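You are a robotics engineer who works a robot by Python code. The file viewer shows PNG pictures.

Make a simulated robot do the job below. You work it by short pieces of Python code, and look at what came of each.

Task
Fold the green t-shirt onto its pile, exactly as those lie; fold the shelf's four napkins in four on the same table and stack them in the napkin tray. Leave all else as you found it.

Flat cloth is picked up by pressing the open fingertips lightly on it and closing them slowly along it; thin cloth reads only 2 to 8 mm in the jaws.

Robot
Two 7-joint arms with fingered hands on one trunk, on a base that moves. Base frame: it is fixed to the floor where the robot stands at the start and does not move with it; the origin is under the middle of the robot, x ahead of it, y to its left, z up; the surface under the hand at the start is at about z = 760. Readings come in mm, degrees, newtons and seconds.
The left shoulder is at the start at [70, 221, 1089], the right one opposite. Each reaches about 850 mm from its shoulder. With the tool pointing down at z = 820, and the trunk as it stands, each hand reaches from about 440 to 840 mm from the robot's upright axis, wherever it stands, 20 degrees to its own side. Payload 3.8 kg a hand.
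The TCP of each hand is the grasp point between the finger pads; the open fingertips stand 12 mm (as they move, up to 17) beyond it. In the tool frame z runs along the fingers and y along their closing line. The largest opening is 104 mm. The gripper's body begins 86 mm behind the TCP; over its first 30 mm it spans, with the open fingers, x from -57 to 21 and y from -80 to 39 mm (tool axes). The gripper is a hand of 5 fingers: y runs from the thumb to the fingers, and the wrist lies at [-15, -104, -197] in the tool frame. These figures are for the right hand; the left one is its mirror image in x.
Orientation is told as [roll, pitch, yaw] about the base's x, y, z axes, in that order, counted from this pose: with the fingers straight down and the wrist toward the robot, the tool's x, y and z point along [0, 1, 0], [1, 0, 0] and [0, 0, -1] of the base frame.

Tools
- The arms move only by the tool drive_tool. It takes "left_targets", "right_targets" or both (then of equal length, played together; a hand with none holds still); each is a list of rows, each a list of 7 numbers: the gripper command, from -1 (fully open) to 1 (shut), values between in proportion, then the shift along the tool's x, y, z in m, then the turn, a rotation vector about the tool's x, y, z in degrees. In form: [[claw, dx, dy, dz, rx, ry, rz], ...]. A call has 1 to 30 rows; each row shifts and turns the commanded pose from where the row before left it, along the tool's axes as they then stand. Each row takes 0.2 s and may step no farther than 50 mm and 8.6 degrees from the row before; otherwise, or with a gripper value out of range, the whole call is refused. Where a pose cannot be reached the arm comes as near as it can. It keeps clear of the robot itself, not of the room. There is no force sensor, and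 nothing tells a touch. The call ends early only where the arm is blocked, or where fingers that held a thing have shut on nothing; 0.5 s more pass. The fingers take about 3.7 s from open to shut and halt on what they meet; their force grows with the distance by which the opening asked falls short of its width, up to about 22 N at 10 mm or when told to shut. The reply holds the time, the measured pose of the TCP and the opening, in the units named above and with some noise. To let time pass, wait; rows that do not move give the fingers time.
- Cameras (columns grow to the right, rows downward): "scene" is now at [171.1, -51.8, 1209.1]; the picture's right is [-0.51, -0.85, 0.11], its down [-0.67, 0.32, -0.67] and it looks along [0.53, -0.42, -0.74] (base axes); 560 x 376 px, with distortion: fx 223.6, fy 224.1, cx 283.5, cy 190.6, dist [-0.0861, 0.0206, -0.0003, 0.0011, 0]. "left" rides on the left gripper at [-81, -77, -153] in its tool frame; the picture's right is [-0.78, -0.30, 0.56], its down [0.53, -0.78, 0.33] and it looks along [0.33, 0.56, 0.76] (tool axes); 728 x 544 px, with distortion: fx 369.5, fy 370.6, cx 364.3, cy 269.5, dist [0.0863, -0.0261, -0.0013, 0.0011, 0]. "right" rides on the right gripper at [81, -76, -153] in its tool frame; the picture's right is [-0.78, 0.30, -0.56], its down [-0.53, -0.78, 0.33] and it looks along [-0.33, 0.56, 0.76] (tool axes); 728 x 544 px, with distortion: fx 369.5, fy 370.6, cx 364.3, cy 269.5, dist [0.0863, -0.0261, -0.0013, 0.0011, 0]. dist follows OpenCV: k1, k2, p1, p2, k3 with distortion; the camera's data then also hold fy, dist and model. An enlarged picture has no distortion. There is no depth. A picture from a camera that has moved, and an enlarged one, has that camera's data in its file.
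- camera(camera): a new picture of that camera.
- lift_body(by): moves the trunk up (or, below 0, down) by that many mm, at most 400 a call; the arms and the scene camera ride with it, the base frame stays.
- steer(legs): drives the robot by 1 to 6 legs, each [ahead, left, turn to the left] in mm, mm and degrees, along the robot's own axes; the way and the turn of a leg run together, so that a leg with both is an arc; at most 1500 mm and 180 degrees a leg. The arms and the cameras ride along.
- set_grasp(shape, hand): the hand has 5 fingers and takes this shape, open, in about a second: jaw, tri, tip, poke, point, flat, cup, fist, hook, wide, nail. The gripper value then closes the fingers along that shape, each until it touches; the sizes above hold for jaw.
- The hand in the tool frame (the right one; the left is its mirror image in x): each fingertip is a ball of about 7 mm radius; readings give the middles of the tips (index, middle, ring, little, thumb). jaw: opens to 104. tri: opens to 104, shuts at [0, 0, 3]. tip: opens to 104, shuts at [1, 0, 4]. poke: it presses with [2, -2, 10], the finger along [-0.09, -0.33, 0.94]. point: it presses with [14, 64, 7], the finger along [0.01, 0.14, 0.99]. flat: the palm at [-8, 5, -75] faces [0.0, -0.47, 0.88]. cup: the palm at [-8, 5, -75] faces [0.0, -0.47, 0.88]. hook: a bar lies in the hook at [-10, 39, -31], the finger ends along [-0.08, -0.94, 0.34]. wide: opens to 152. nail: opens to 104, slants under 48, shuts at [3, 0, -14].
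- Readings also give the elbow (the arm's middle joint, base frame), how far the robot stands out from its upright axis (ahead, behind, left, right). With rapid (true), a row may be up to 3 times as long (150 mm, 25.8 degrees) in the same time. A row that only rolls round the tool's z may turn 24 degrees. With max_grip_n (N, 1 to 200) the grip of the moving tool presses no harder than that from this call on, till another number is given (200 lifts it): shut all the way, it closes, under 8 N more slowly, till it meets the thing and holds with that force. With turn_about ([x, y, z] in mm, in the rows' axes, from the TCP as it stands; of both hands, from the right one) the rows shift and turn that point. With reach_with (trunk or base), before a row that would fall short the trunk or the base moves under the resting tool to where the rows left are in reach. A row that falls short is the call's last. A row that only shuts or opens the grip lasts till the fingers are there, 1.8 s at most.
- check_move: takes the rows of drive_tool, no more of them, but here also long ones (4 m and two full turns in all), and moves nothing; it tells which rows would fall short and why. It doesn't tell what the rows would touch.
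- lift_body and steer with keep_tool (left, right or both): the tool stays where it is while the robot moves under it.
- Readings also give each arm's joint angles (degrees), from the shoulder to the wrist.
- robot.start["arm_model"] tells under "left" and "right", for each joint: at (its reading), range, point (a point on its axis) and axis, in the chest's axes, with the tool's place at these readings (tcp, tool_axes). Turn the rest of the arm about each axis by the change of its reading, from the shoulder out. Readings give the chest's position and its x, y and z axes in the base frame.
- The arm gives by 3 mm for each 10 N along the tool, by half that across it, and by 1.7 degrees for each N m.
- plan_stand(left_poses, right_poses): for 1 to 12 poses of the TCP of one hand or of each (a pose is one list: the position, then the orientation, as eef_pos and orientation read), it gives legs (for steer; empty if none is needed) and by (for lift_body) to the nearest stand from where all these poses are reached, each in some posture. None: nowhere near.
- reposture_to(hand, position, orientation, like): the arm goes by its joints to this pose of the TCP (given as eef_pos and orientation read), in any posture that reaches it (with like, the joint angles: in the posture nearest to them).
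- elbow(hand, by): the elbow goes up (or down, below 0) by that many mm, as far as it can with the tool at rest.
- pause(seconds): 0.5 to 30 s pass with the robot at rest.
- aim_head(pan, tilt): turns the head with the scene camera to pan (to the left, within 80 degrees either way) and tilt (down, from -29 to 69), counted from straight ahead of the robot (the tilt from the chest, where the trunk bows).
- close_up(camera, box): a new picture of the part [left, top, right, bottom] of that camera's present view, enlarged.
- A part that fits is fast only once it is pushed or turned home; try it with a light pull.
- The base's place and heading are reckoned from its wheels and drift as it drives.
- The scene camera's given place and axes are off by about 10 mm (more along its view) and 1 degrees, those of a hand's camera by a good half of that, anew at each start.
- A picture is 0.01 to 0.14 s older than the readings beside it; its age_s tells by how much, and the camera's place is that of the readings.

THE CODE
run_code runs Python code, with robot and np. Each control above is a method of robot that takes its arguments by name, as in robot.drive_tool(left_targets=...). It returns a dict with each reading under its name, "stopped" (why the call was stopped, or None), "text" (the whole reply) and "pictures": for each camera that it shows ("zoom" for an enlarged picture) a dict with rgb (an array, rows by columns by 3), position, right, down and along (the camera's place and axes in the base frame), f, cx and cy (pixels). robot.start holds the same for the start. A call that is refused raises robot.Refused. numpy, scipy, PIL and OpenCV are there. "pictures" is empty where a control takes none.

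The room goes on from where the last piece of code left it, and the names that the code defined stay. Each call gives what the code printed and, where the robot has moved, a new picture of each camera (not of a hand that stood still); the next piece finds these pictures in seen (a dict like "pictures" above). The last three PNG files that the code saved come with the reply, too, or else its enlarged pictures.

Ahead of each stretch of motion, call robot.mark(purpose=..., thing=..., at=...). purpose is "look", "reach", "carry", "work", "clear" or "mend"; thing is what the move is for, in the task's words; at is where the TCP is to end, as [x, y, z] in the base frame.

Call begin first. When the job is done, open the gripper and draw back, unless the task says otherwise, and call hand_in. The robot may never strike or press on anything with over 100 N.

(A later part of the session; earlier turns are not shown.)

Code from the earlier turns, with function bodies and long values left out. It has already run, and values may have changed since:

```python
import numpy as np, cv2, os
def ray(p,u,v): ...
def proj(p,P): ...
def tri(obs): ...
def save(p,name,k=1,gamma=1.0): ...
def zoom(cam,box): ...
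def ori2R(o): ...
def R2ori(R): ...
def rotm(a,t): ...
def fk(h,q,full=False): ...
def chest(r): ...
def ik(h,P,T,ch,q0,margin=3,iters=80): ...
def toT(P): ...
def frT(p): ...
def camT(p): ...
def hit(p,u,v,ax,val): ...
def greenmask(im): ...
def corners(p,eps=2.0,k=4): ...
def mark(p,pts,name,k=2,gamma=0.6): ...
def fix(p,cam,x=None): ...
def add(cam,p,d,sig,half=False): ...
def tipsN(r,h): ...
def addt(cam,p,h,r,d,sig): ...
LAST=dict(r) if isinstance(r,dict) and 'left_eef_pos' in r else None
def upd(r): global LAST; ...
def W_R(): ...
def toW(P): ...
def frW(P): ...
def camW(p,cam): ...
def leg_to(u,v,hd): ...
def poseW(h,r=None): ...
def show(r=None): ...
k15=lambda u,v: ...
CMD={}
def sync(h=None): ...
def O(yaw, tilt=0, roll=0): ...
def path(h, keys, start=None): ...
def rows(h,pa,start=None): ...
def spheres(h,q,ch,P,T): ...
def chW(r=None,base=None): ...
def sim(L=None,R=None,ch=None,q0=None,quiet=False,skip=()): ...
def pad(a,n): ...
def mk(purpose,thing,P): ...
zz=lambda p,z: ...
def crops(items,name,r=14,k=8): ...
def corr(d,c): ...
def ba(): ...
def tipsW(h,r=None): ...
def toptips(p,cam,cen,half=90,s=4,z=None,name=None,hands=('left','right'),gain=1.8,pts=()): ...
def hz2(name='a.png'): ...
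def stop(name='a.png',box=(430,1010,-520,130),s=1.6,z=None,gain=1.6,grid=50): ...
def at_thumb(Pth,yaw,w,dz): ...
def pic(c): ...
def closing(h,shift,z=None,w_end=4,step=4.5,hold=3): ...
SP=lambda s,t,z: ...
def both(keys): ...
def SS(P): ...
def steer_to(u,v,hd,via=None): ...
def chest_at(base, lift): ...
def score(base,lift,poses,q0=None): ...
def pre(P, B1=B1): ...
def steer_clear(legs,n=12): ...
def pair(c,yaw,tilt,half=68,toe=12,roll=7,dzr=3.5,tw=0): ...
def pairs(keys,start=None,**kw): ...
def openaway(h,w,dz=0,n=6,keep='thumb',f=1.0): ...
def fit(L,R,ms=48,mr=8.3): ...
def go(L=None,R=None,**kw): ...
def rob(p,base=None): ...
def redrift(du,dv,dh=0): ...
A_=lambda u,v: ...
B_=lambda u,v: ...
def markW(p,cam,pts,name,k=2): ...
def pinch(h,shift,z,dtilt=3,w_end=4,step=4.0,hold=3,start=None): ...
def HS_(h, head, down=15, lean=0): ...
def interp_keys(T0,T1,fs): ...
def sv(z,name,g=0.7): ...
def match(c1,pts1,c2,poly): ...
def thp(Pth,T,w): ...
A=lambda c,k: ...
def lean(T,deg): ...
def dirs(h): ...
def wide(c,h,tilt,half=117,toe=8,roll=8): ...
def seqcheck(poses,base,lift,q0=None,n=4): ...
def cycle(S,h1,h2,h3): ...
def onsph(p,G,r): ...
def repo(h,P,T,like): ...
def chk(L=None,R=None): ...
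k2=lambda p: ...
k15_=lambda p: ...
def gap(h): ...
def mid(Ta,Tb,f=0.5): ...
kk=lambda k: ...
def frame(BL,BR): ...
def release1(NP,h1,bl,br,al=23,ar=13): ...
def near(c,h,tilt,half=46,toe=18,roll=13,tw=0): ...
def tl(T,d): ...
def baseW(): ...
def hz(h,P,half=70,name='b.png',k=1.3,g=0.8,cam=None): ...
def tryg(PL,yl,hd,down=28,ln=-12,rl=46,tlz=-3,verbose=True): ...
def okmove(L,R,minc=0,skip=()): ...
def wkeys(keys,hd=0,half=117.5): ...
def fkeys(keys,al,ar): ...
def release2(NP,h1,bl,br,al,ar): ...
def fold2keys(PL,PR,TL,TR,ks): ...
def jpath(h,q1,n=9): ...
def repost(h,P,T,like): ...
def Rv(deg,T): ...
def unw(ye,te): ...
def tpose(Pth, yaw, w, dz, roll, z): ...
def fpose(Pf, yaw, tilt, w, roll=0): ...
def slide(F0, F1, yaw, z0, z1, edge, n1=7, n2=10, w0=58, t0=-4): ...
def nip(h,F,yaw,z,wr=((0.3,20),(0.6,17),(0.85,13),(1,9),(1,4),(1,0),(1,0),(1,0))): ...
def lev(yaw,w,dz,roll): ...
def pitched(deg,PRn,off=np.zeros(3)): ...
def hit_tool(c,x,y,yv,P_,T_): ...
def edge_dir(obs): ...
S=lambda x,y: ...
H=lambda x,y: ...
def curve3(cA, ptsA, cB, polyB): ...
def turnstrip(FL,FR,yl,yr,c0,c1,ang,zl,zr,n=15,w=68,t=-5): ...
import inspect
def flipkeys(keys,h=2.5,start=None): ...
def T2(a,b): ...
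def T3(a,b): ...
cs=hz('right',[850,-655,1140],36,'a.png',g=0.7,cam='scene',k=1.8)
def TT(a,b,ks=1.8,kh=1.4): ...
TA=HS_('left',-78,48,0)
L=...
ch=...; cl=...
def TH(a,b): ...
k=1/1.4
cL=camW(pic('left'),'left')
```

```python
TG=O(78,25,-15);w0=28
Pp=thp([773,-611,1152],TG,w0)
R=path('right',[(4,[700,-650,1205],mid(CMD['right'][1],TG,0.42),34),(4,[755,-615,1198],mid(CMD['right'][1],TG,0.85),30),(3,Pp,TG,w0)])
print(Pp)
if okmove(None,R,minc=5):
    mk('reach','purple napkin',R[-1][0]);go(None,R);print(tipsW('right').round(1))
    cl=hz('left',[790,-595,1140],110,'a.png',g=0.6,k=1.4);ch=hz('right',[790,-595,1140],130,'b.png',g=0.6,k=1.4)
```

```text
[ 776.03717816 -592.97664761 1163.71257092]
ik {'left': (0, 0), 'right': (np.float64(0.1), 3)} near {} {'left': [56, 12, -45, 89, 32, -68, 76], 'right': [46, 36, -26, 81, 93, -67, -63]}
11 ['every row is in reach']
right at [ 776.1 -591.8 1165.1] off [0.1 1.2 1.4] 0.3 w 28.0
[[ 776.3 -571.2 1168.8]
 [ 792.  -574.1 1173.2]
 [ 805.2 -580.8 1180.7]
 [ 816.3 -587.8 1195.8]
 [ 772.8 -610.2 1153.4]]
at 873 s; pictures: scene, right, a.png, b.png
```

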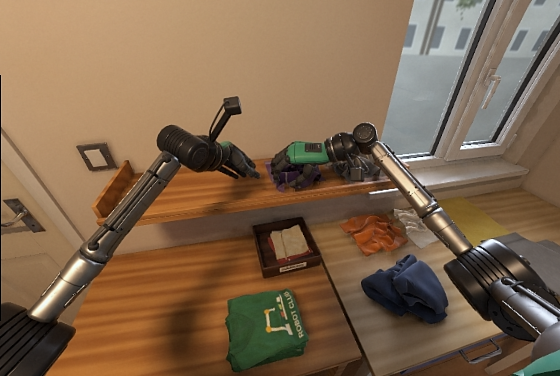

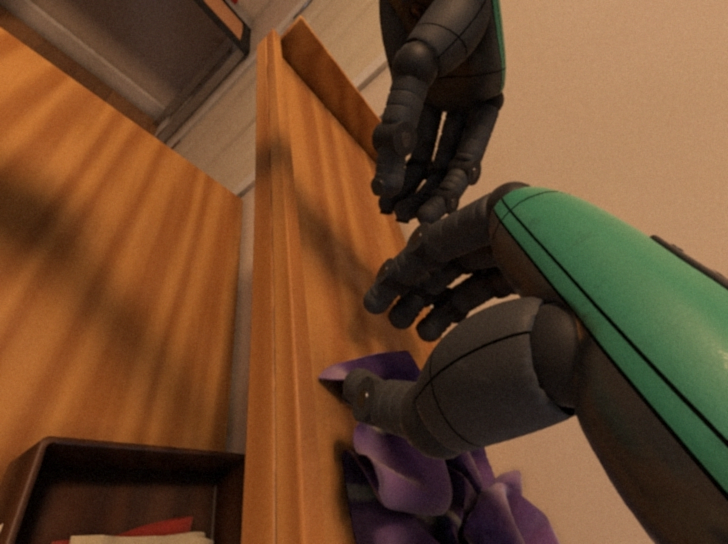

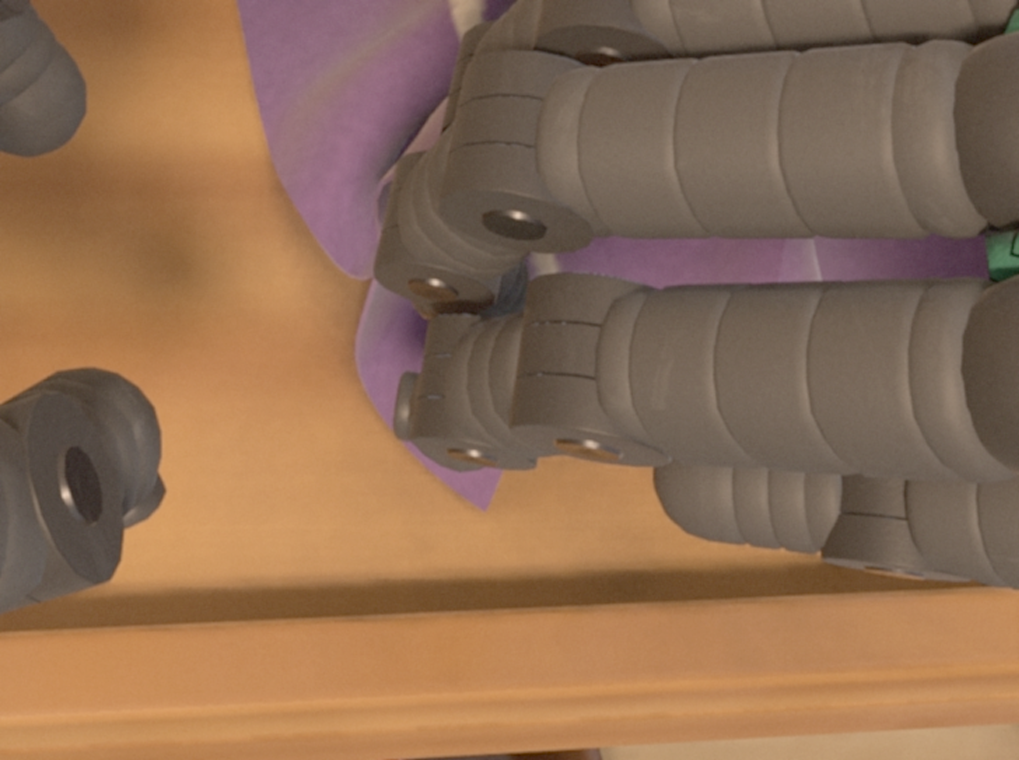

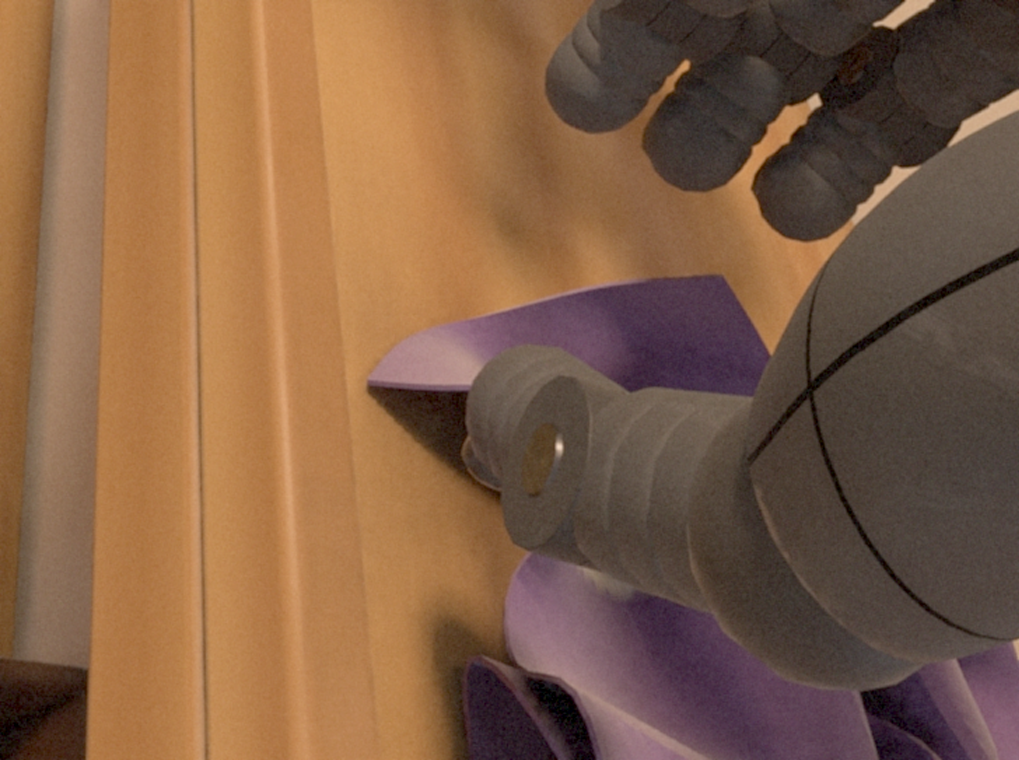

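```python
print('corner',TH((486,510),(368,383)),hit(ch,368/1.4,383/1.4,2,1124))
print('loop top',TH((385,180),(722,276)))
print('thumb proj L',proj(cl,tipsW('right'))*1.4,'R',proj(ch,tipsW('right'))*1.4)
print('lip inner edge',[hit(ch,x/1.4,y/1.4,2,1139).round() for x,y in [(330,200),(360,500)]],[hit(cl,x/1.4,y/1.4,2,1137).round() for x,y in [(300,620),(800,595)]])
print(proj(ch,[[796,-598,1133],[790,-601,1133],[783,-606,1134],[795,-598,1148]])*1.4)
```

```text
corner (array([ 777.5, -591.5, 1126.1]), [0.7, 0.7]) [ 781. -590. 1124.]
loop top (array([ 815.6, -576.8, 1159. ]), [3.2, 3.2])
thumb proj L [[443.67461589 392.32083401]
 [448.05065523 261.41947427]
 [492.29974904 140.76079209]
 [562.01810014   1.16574771]
 [697.38678329 457.37516892]] R [[590.48902927  97.09263556]
 [689.72682227 145.84602479]
 [800.51491497 198.27273798]
 [953.49677982 221.64647609]
 [527.51576533 426.73431878]]
lip inner edge [array([ 759., -578., 1139.]), array([ 760., -616., 1139.])] [array([ 759., -558., 1137.]), array([ 759., -628., 1137.])]
[[500.03012679 441.89234285]
 [474.50647271 452.94235165]
 [450.17886523 475.38404842]
 [584.80815964 395.50329312]]
at 873 s; pictures: none, as the robot has not moved
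```

```python
R=path('right',[(2,thp([779,-608,1135],TG,w0),TG,w0),(3,thp([798,-599,1133],TG,w0),TG,w0)])
if okmove(None,R,minc=-3):
    go(None,R);print(tipsW('right').round(1))
    cl=hz('left',[790,-595,1140],110,'a.png',g=0.6,k=1.4);ch=hz('right',[795,-595,1140],110,'b.png',g=0.6,k=1.4)
```

```text
ik {'left': (0, 0), 'right': (np.float64(0.2), 3)} near {('right', 'lip'): (19, 2, 'hand4')} {'left': [56, 12, -45, 89, 32, -68, 76], 'right': [49, 31, -26, 73, 91, -67, -68]}
5 ['every row is in reach']
right at [ 801.2 -580.  1145.6] off [0.2 1.  0.9] 0.2 w 28.0
[[ 801.4 -559.3 1149.3]
 [ 817.1 -562.3 1153.7]
 [ 830.3 -569.  1161.2]
 [ 841.4 -576.  1176.3]
 [ 797.9 -598.4 1133.9]]
at 874 s; pictures: scene, right, a.png, b.png
```

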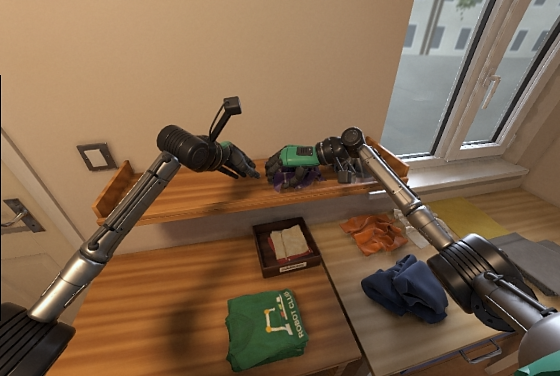

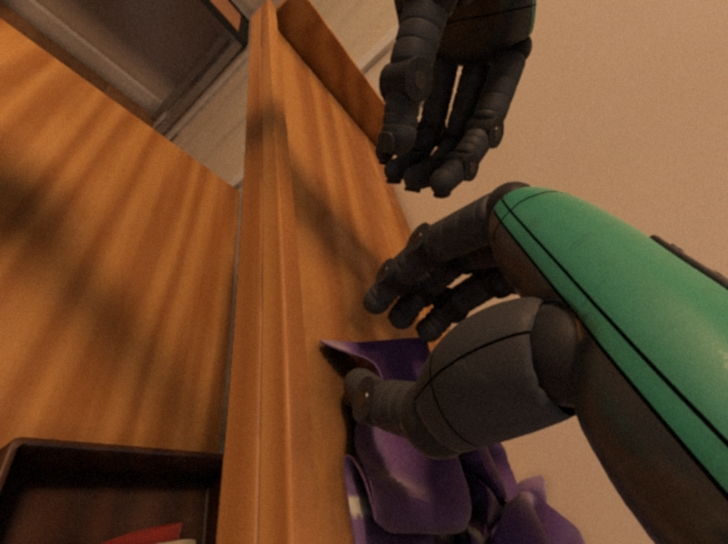

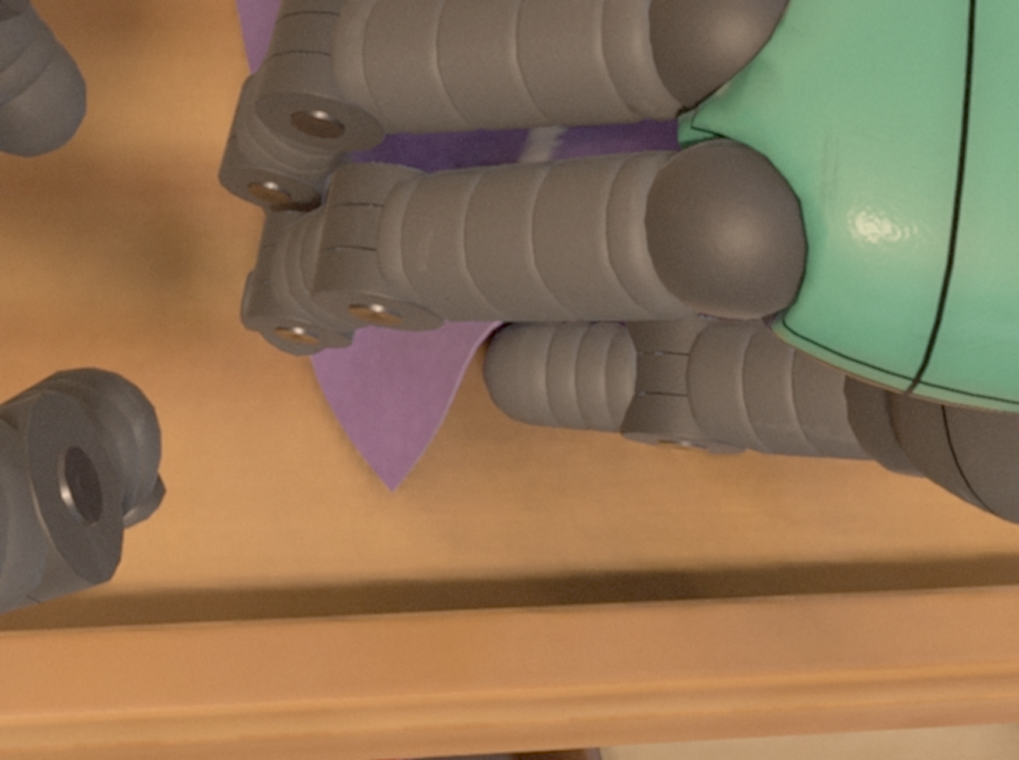

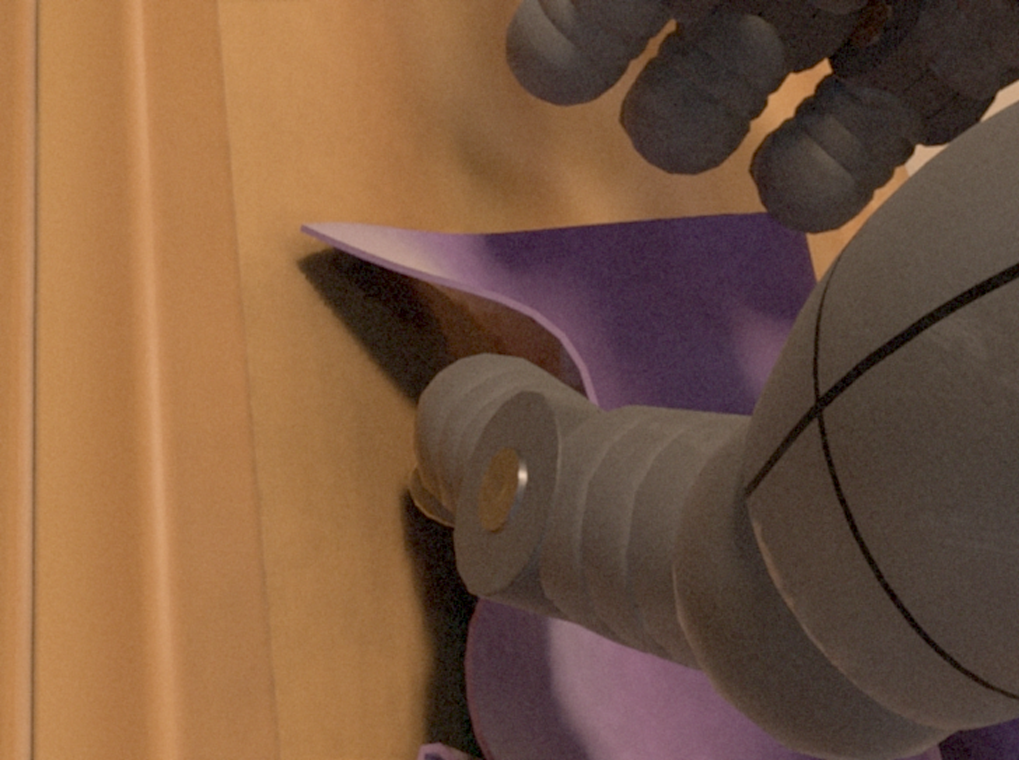

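```python
print('corner',TH((392,490),(301,230)))
k=1/1.4
print('right edge',curve3(cl,np.array([(430,440),(460,385),(480,345),(497,325)])*k,ch,np.array([(301,230),(380,263),(470,290),(535,318),(575,358),(596,402)])*k))
print('thumb',proj(cl,tipsW('right')[4:])*1.4,proj(ch,tipsW('right')[4:])*1.4, TH((532,372),(480,415)))
print('left edge',[hit(cl,x*k,y*k,2,1124).round() for x,y in [(350,440),(310,357)]])
```

```text
corner (array([ 780.1, -577.3, 1128.3]), [0.6, 0.6])
right edge [([785.0, -582.0, 1134.0], 0.0), ([790.0, -586.0, 1140.0], 0.0), ([794.0, -589.0, 1143.0], 0.0), ([797.0, -592.0, 1145.0], 0.0)]
thumb [[515.93625773 350.57139104]] [[484.77256973 454.14334612]] (array([ 792.3, -597.8, 1138.1]), [0.2, 0.2])
left edge [array([ 789., -574., 1124.]), array([ 802., -570., 1124.])]
at 874 s; pictures: none, as the robot has not moved
```

```python
R=[]
for f,w in [(0.3,25),(0.6,21),(0.85,17),(1,13),(1,9),(1,4),(1,0),(1,0),(1,0)]:
    T=O(78,25+5*f,-15);R.append([thp(np.array([798,-599,1133])+f*np.array([3,12,-0.5]),T,w),T,w])
R+=path('right',[(2,R[-1][0]+[-2,0,22],None,0)],start=R[-1])
if okmove(None,R,minc=-3):
    go(None,R,max_grip_n=18);print(tipsW('right').round(1),gap('right'))
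    cl=hz('left',poseW('right')[0],110,'a.png',g=0.6,k=1.4);ch=hz('right',poseW('right')[0],110,'b.png',g=0.6,k=1.4)
```

```text
ik {'left': (0, 0), 'right': (np.float64(0.2), 0)} near {('right', 'shelf'): (24, 6, 'hand4'), ('right', 'lip'): (12, 6, 'hand4')} {'left': [56, 12, -45, 89, 32, -68, 76], 'right': [47, 31, -23, 74, 94, -66, -69]}
11 ['every row is in reach']
right at [ 798.9 -581.2 1162.8] off [-0.4  0.8  2. ] 0.2 w 4.2
[[ 796.7 -570.  1161.8]
 [ 809.5 -578.6 1165.8]
 [ 824.6 -585.6 1169.9]
 [ 835.9 -594.9 1185.2]
 [ 798.7 -581.2 1165.8]] [12.  11.2]
at 877 s; pictures: scene, right, a.png, b.png
```

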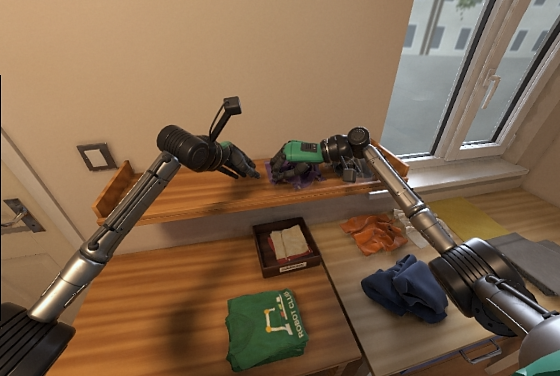

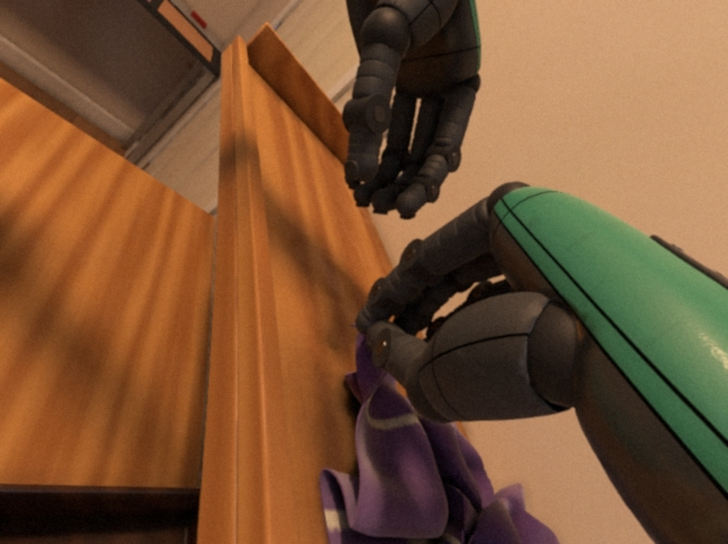

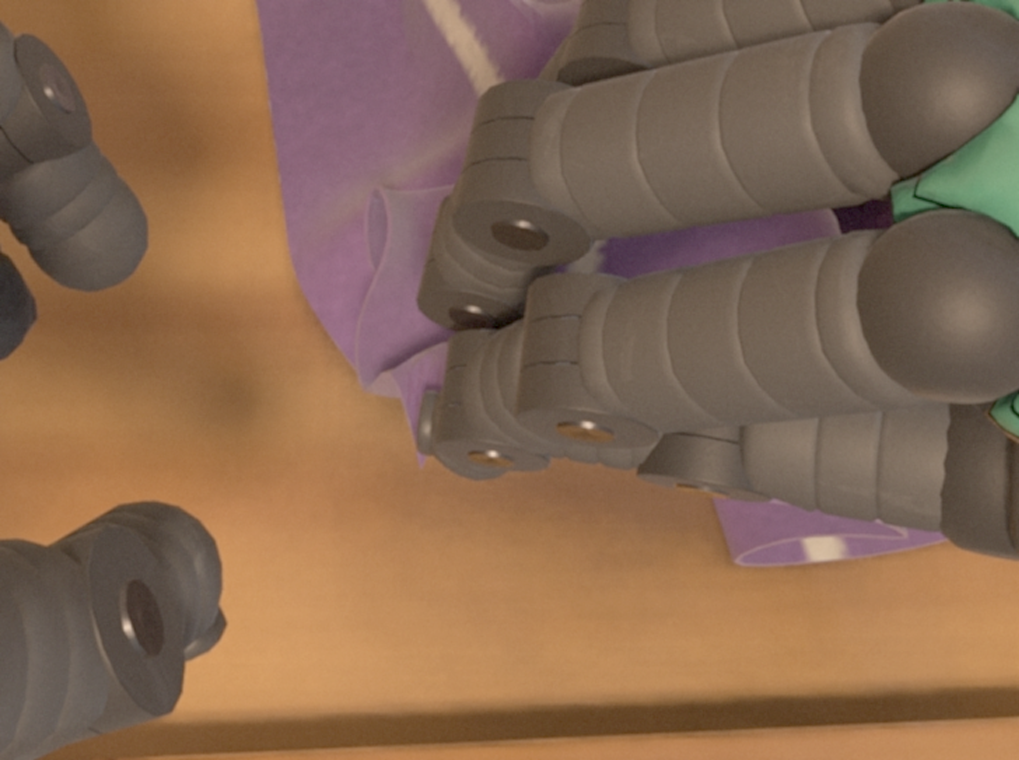

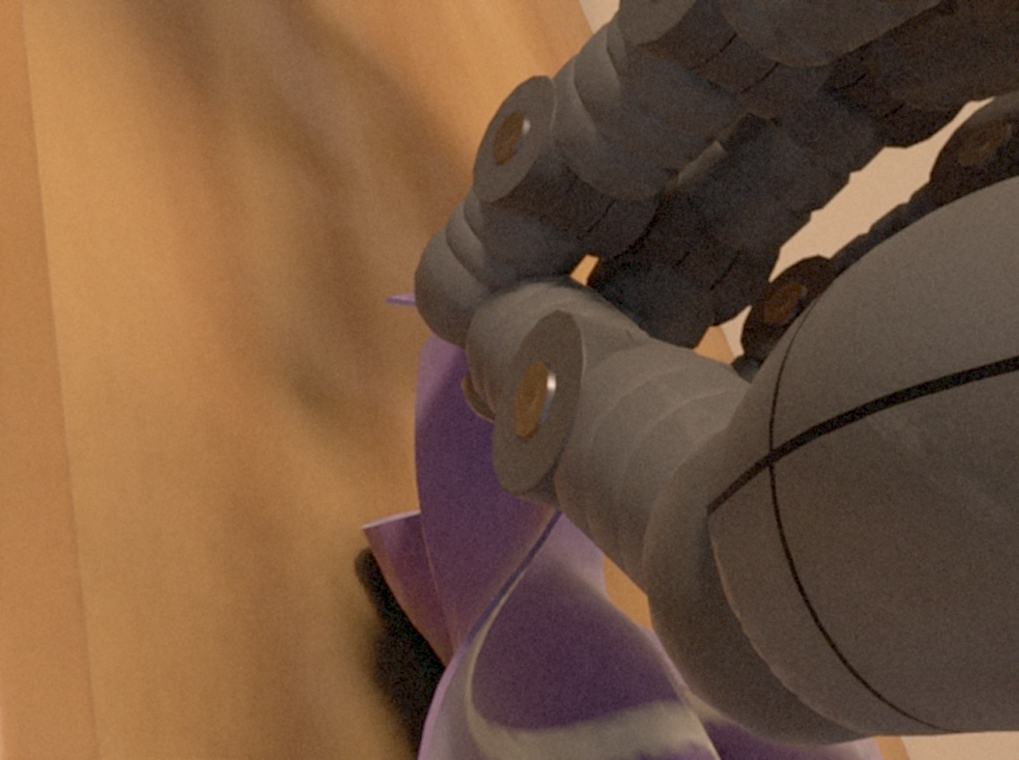

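```python
print('corner',TH((421,468),(387,300)))
cs=hz('right',poseW('right')[0]-[0,0,10],22,'a.png',g=0.6,cam='scene',k=1.6)
ch2=hz('right',poseW('right')[0]+[0,5,-8],55,'b.png',g=0.45,k=1.4)
print(LAST['right_fingertips'])
```

```text
corner (array([ 791.5, -568.1, 1154.6]), [0.6, 0.6])
[[5.8, 8.5, 4.8], [-9.6, 5.6, 2.3], [-26.7, 4.4, 1.2], [-43.5, 6.2, -11.5], [-0.5, 1.4, -2.6]]
at 877 s; pictures: a.png, b.png
```

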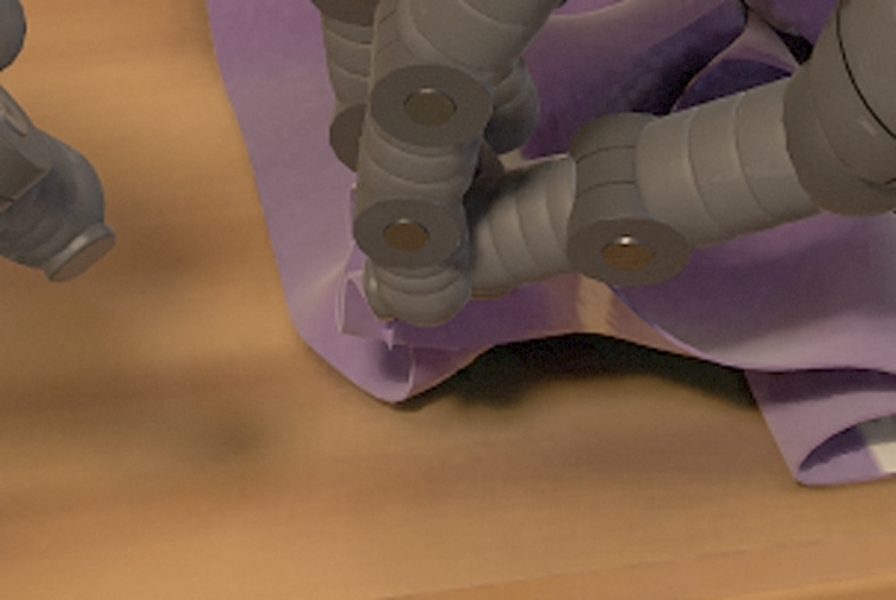

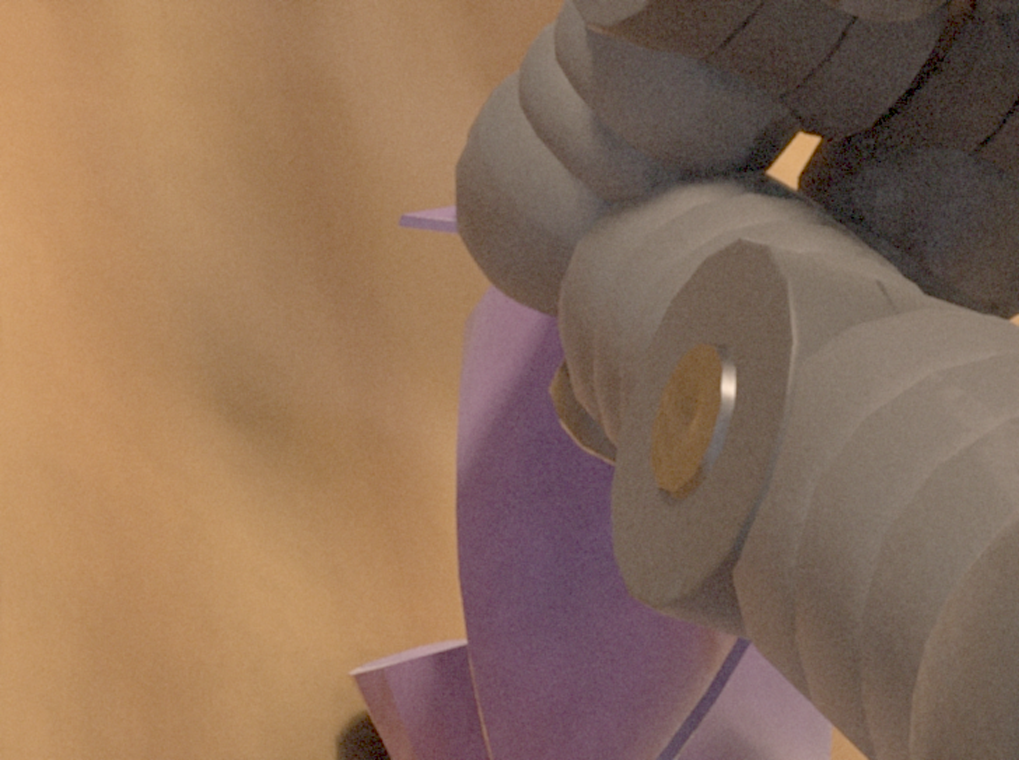

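```python
TH0=O(12,25,4)
R=path('right',[(3,[800,-583,1215],O(70,30,-12),0),(4,[800,-586,1310],O(42,28,-4),0),(4,[790,-570,1392],TH0,0)])
L=path('left',[(3,[750,-420,1225],HS_('left',-66,42,0),22),(8,[680,-250,1215],HS_('left',-30,28,0),18)])
if okmove(L,R,minc=10):
    mk('carry','purple napkin',R[-1][0]);go(L,R);print(gap('right'),LAST['right_fingertips'])
    ch=hz('right',poseW('right')[0]+[0,0,-20],120,'b.png',g=0.55,k=1.3)
```

```text
ik {'left': (np.float64(0.0), 10), 'right': (np.float64(0.0), 10)} near {} {'left': [16, 42, -22, 137, -1, -80, 121], 'right': [74, 31, -35, 96, 43, -82, 29]}
11 ['every row is in reach']
STOPPED: stopped in row 4 (right hand): the held thing left the tool; the commanded pose is now the measured one
left at [ 743.1 -403.1 1227.2] off [  63.1 -153.1   12.2] 35.3 w 21.4
right at [ 798.8 -582.5 1231.3] off [   8.8  -12.5 -160.7] 48.7 w 0.0
time_s: 878.1
left_eef_pos: [568.4, -629.3, 1227.2]
left_orientation: [-49.5, -0.4, 7.3]
left_width: 21.4
left_shape: jaw
left_fingertips: [[-6.1, 17.7, 4.8], [11.1, 18.2, 3.9], [26.7, 19.0, 0.7], [43.1, 21.2, -12.0], [-0.2, -18.2, 2.8]]
left_joint angles: [44.2, 27.5, -35.7, 112.6, 26.3, -74.2, 90.8]
left_elbow: [335.9, -230.0, 1164.0]
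right_eef_pos: [560.7, -817.0, 1231.3]
right_orientation: [-10.5, -30.1, 46.0]
right_width: 0.0
right_shape: jaw
right_fingertips: [[5.9, 5.0, 5.2], [-10.9, 3.8, 3.8], [-26.6, 3.5, -0.1], [-41.1, 6.0, -11.8], [-0.4, -3.6, 2.1]]
right_joint angles: [51.3, 35.0, -24.6, 82.9, 87.4, -62.6, -46.2]
right_elbow: [118.0, -914.9, 1206.0]
left joints allow a turn about the tool's z of: [60.0, -100.0]
right joints allow a turn about the tool's z of: [140.0, -80.0]
trunk travel left (down, up): [-410.0, 46.0]
robot x, y, heading: [24.8, -485.4, -18.0]
stands out: [660.0, 360.0, 420.0, 450.0]
chest position: [-0.6, -477.8, 1340.4]
chest axes: [[0.9505, -0.3105, -0.0062], [0.3105, 0.9506, -0.0005], [0.006, -0.0014, 1.0]]
head pan, tilt: [-15.0, 36.0]
stopped in row 4 (right hand): the held thing left the tool; the commanded pose is now the measured one
Traceback (most recent call last):
  File "code397", line 5, in <module>
    mk('carry','purple napkin',R[-1][0]);go(L,R);print(gap('right'),LAST['right_fingertips'])
                                         ~~^^^^^
  File "code62", line 17, in go
    return _go(L,R,**kw)
  File "code15", line 90, in go
    print(r['text']);sync();raise RuntimeError('stopped')
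                            ^^^^^^^^^^^^^^^^^^^^^^^^^^^^^
RuntimeError: stopped
at 878 s; pictures: scene, right, left
```

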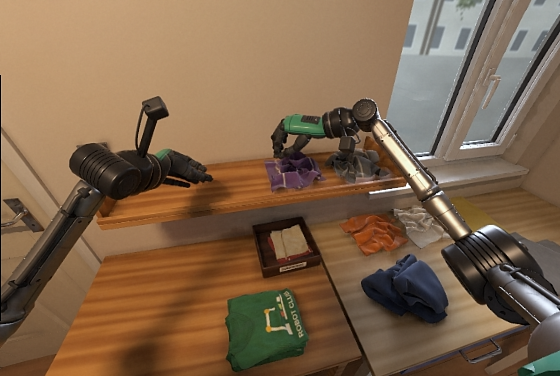

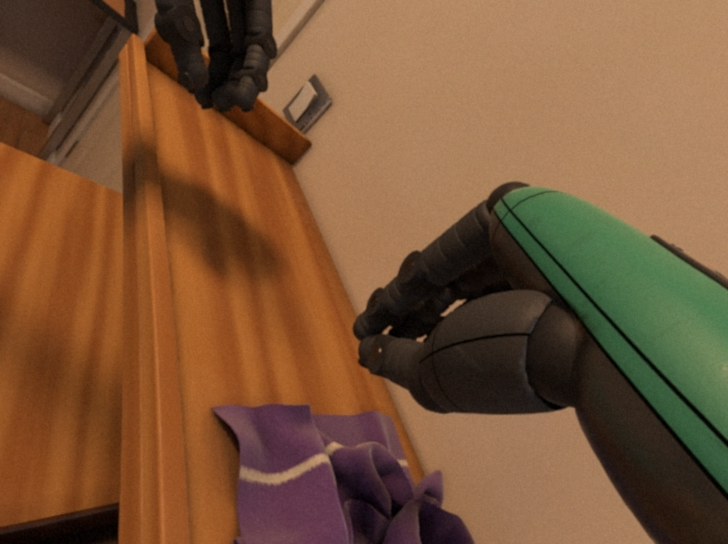

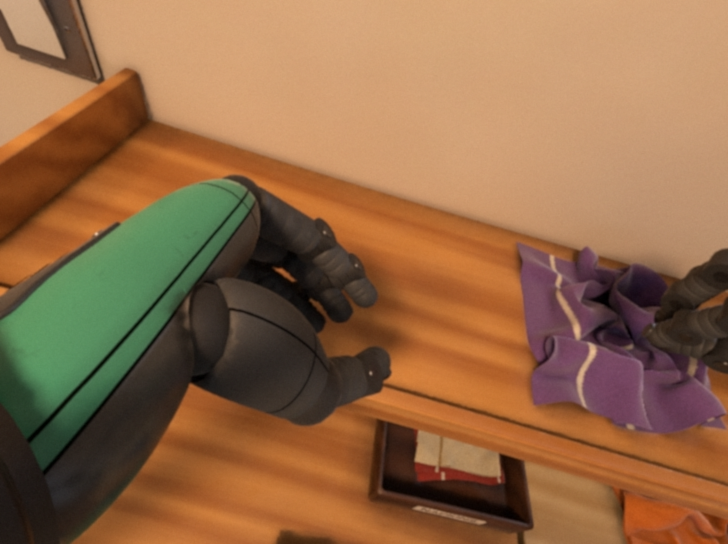

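```python
cl=hz('left',[800,-600,1135],90,'a.png',g=0.6,k=1.4);cs=hz('right',[810,-620,1135],30,'c.png',g=0.6,cam='scene',k=1.8)
ch=hz('right',[800,-590,1135],120,'b.png',g=0.55,k=1.4)
```

```text
at 878 s; pictures: a.png, c.png, b.png
```

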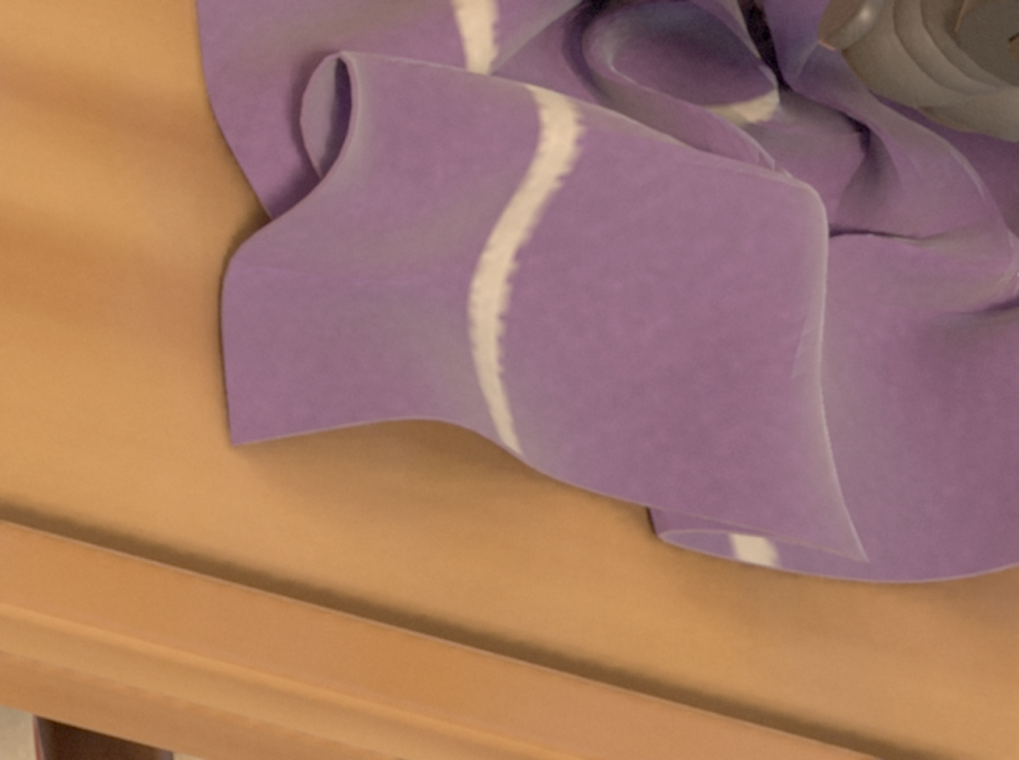

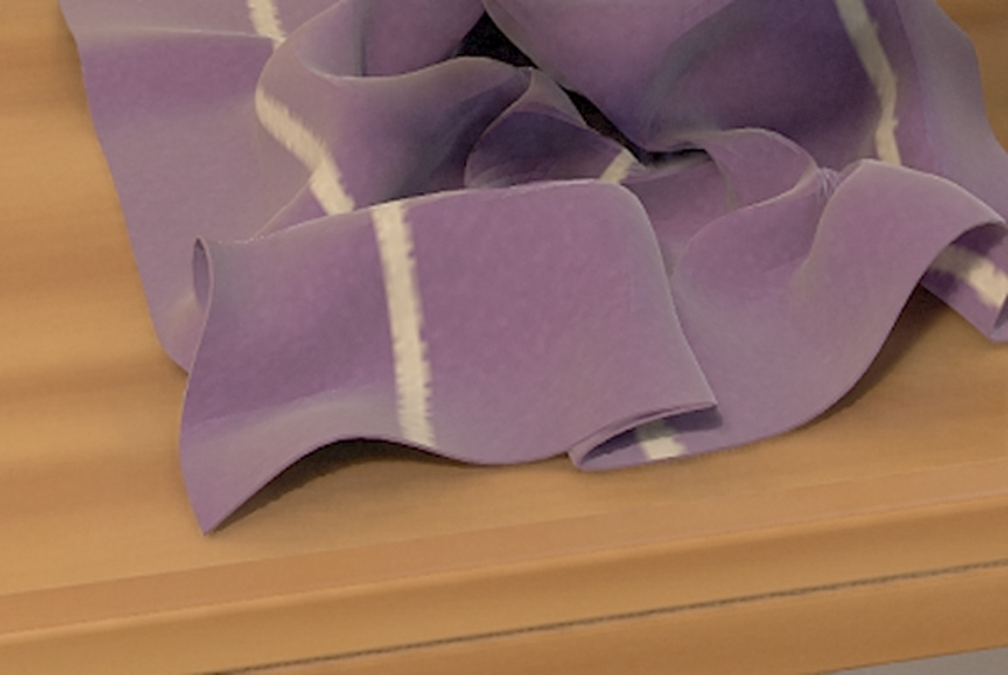

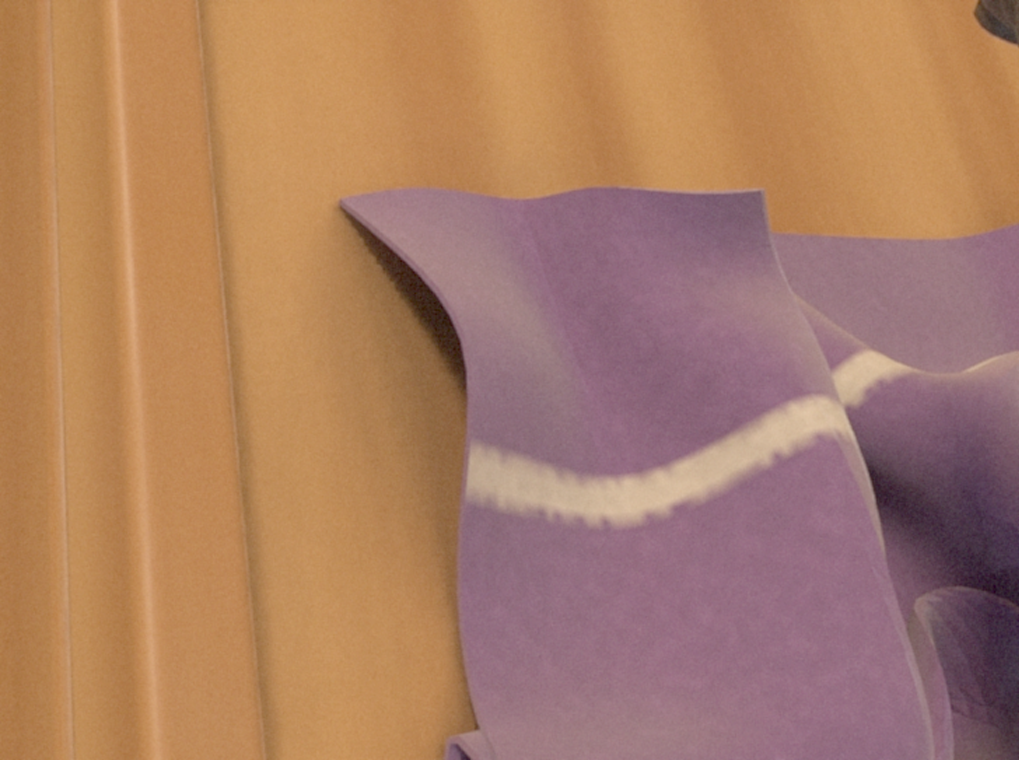

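```python
for n,a,b in [('corner',(232,444),(340,203)),('ridge left',(345,54),(763,191)),('stripe top',(550,90),(825,398)),('stripe edge',(518,455),(468,470))]: print(n,TH(a,b))
print('stripe',curve3(cl,np.array([(487,370),(488,290),(515,220),(553,160)])*k,ch,np.array([(468,470),(540,495),(620,505),(700,478),(770,435),(825,410)])*k))
print('left edge',curve3(cl,np.array([(222,300),(240,245),(300,205),(340,150),(352,90)])*k,ch,np.array([(340,203),(420,188),(520,198),(600,187),(680,192),(763,191)])*k))
cl2=hz('left',[850,-600,1140],90,'a.png',g=0.6,k=1.3)
print((proj(cl2,[[850,-590,1140],[850,-610,1140],[800,-595,1140],[825,-595,1140]])*1.3).round())
```

```text
corner (array([ 786. , -561. , 1124.7]), [1.3, 1.3])
ridge left (array([ 837.4, -570.5, 1150.1]), [1.1, 1.1])
stripe top (array([ 838. , -600.9, 1152. ]), [0.4, 0.4])
stripe edge (array([ 791.3, -598.8, 1133.9]), [1.7, 1.7])
stripe [([804.0, -600.0, 1129.0], 0.1), ([818.0, -603.0, 1129.0], 0.1), ([826.0, -604.0, 1136.0], 0.0), ([830.0, -603.0, 1147.0], 0.0)]
left edge [([805.0, -560.0, 1127.0], 0.1), ([812.0, -562.0, 1130.0], 0.1), ([815.0, -566.0, 1140.0], 0.0), ([822.0, -569.0, 1146.0], 0.0), ([830.0, -570.0, 1149.0], 0.0)]
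[[430. 336.]
 [540. 368.]
 [523. 626.]
 [489. 478.]]
at 878 s; pictures: a.png
```

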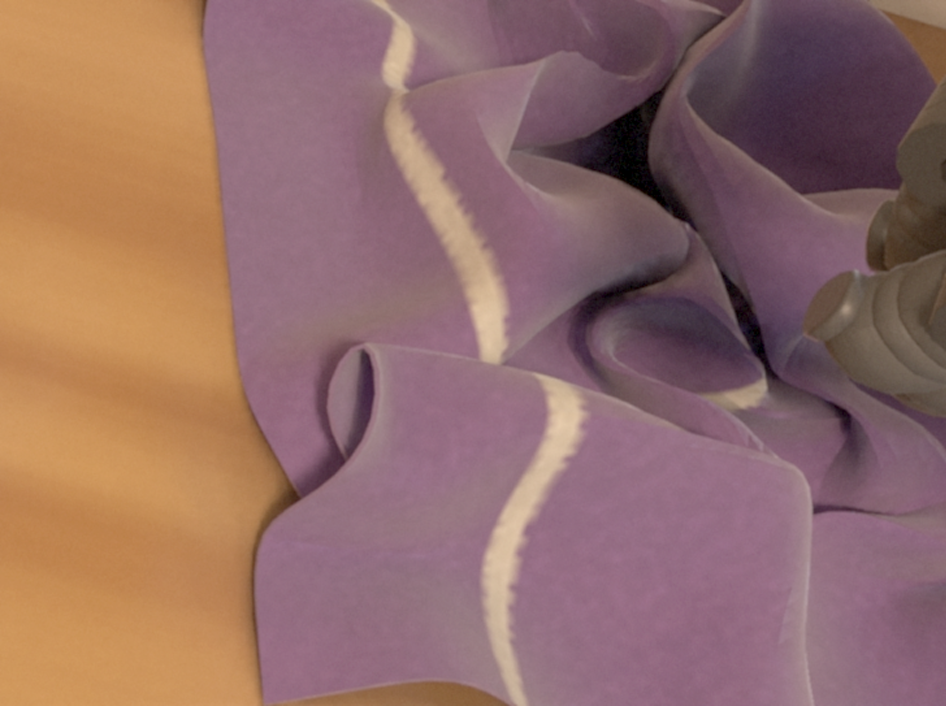

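```python
TG=O(6,1,0)
R=path('right',[(4,[818,-585,1205],mid(CMD['right'][1],TG,0.55),20),(4,[833,-588,1170],TG,35),(2,[833,-588,1139],TG,35)])
R+=closing('right',[0,0,0],w_end=4,step=5,hold=3) if False else path('right',[(6,[831,-588,1138.5],TG,4),(1,None,None,0),(2,None,None,0)],start=R[-1])
R2=path('right',[(3,[826,-588,1185],O(8,6,0),0)],start=R[-1])
if okmove(None,R+R2,minc=-3):
    mk('mend','purple napkin',R[-1][0]);go(None,R+R2,max_grip_n=18);print(gap('right'),LAST['right_fingertips'])
    cl=hz('left',poseW('right')[0]-[0,0,15],100,'a.png',g=0.6,k=1.3);ch=hz('right',poseW('right')[0],130,'b.png',g=0.55,k=1.3)
```

```text
ik {'left': (0, 0), 'right': (np.float64(0.3), 13)} near {} {'left': [44, 28, -36, 113, 26, -74, 91], 'right': [63, 28, -43, 82, 38, -78, 27]}
26 ['every row is in reach']
right at [ 826.9 -588.3 1184.6] off [ 0.9 -0.3 -0.4] 0.4 w 4.2
[13.9 15.8] [[5.5, 10.8, 3.4], [-11.1, 7.4, 2.5], [-27.1, 4.3, -0.2], [-42.7, 7.0, -12.2], [1.3, -2.1, 0.4]]
at 885 s; pictures: scene, right, a.png, b.png
```

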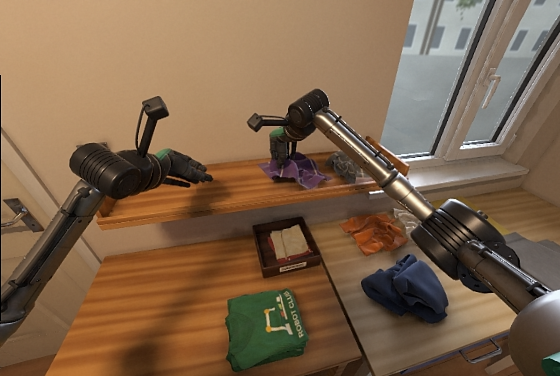

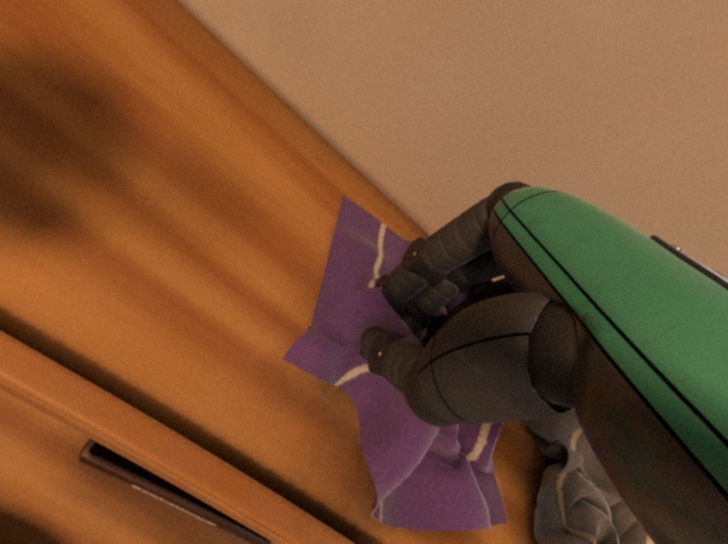

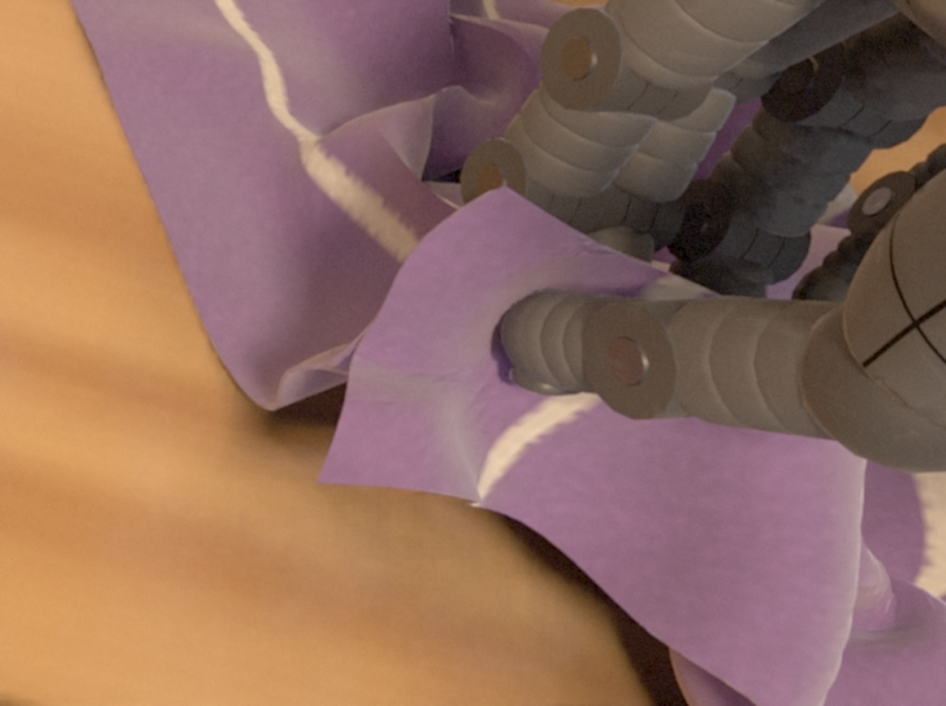

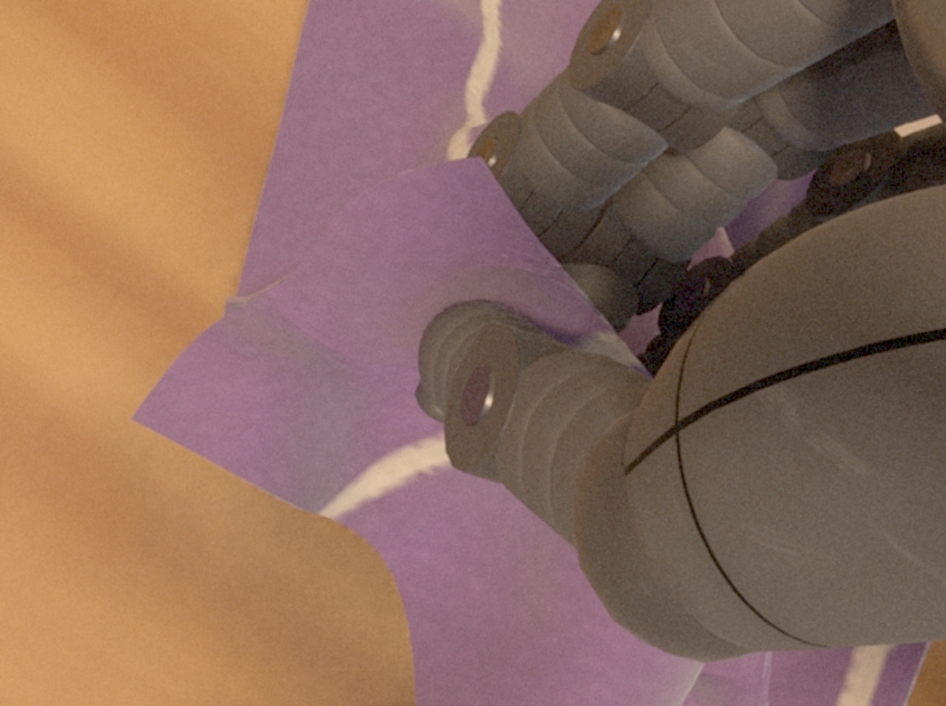

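```python
def TH3(a,b): return tri([(cl,a[0]/1.3,a[1]/1.3),(ch,b[0]/1.3,b[1]/1.3)])
P0=poseW('right')[0]
for n,a,b in [('corner',(319,483),(133,417)),('top',(505,186),(481,158)),('stripe edge',(481,502),(325,515)),('left bend',(353,360),(232,308))]:
    p,e=TH3(a,b);print(n,p.round(),(p-P0).round(),e)
k=1/1.3
print('front edge',curve3(cl,np.array([(370,485),(430,492),(540,535),(600,585),(660,640)])*k,ch,np.array([(133,417),(220,465),(325,515),(380,555),(408,620),(415,705)])*k))
print('left edge',curve3(cl,np.array([(335,435),(345,400),(375,315),(410,255),(460,212)])*k,ch,np.array([(133,417),(175,355),(232,308),(300,240),(350,195),(410,172),(481,158)])*k))
print(tipsW('right').round())
```

```text
corner [ 803. -560. 1159.] [-24.  28. -25.] [2.5, 2.5]
top [ 836. -570. 1201.] [ 9. 18. 17.] [2.5, 2.5]
stripe edge [ 808. -590. 1158.] [-19.  -1. -26.] [2.2, 2.2]
left bend [ 817. -560. 1172.] [-10.  28. -12.] [1.5, 1.5]
front edge [([821.0, -592.0, 1133.0], 0.0), ([821.0, -601.0, 1136.0], 0.0), ([811.0, -612.0, 1146.0], 0.0), ([800.0, -614.0, 1153.0], 0.1), ([791.0, -612.0, 1162.0], 3.8)]
left edge [([802.0, -557.0, 1169.0], 0.1), ([806.0, -556.0, 1174.0], 0.0), ([818.0, -559.0, 1181.0], 0.0), ([823.0, -559.0, 1190.0], 0.1), ([823.0, -559.0, 1202.0], 0.0)]
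[[ 837. -581. 1182.]
 [ 836. -598. 1183.]
 [ 835. -615. 1185.]
 [ 838. -630. 1197.]
 [ 825. -587. 1184.]]
at 885 s; pictures: none, as the robot has not moved
```

```python
TH0=O(10,22,4)
R=path('right',[(3,[822,-586,1270],O(8,12,1),0),(4,[785,-570,1392],TH0,0)])
L=path('left',[(7,[690,-255,1215],HS_('left',-35,30,0),18)])
if okmove(L,R,minc=10):
    mk('carry','purple napkin',R[-1][0]);go(L,R);print(gap('right'))
    steer_clear([(-10,-144,0)])
```

```text
ik {'left': (np.float64(0.0), 6), 'right': (np.float64(0.0), 6)} near {} {'left': [18, 43, -20, 135, 7, -77, 116], 'right': [75, 28, -33, 95, 41, -87, 29]}
7 ['every row is in reach']
left at [ 690.5 -255.1 1215. ] off [ 0.5 -0.1  0. ] 0.1 w 17.8
right at [ 785.  -570.9 1393.3] off [ 0.  -0.9  1.3] 0.2 w 2.8
[12.8 15.3]
{}
at 887 s; pictures: scene, right, left
```

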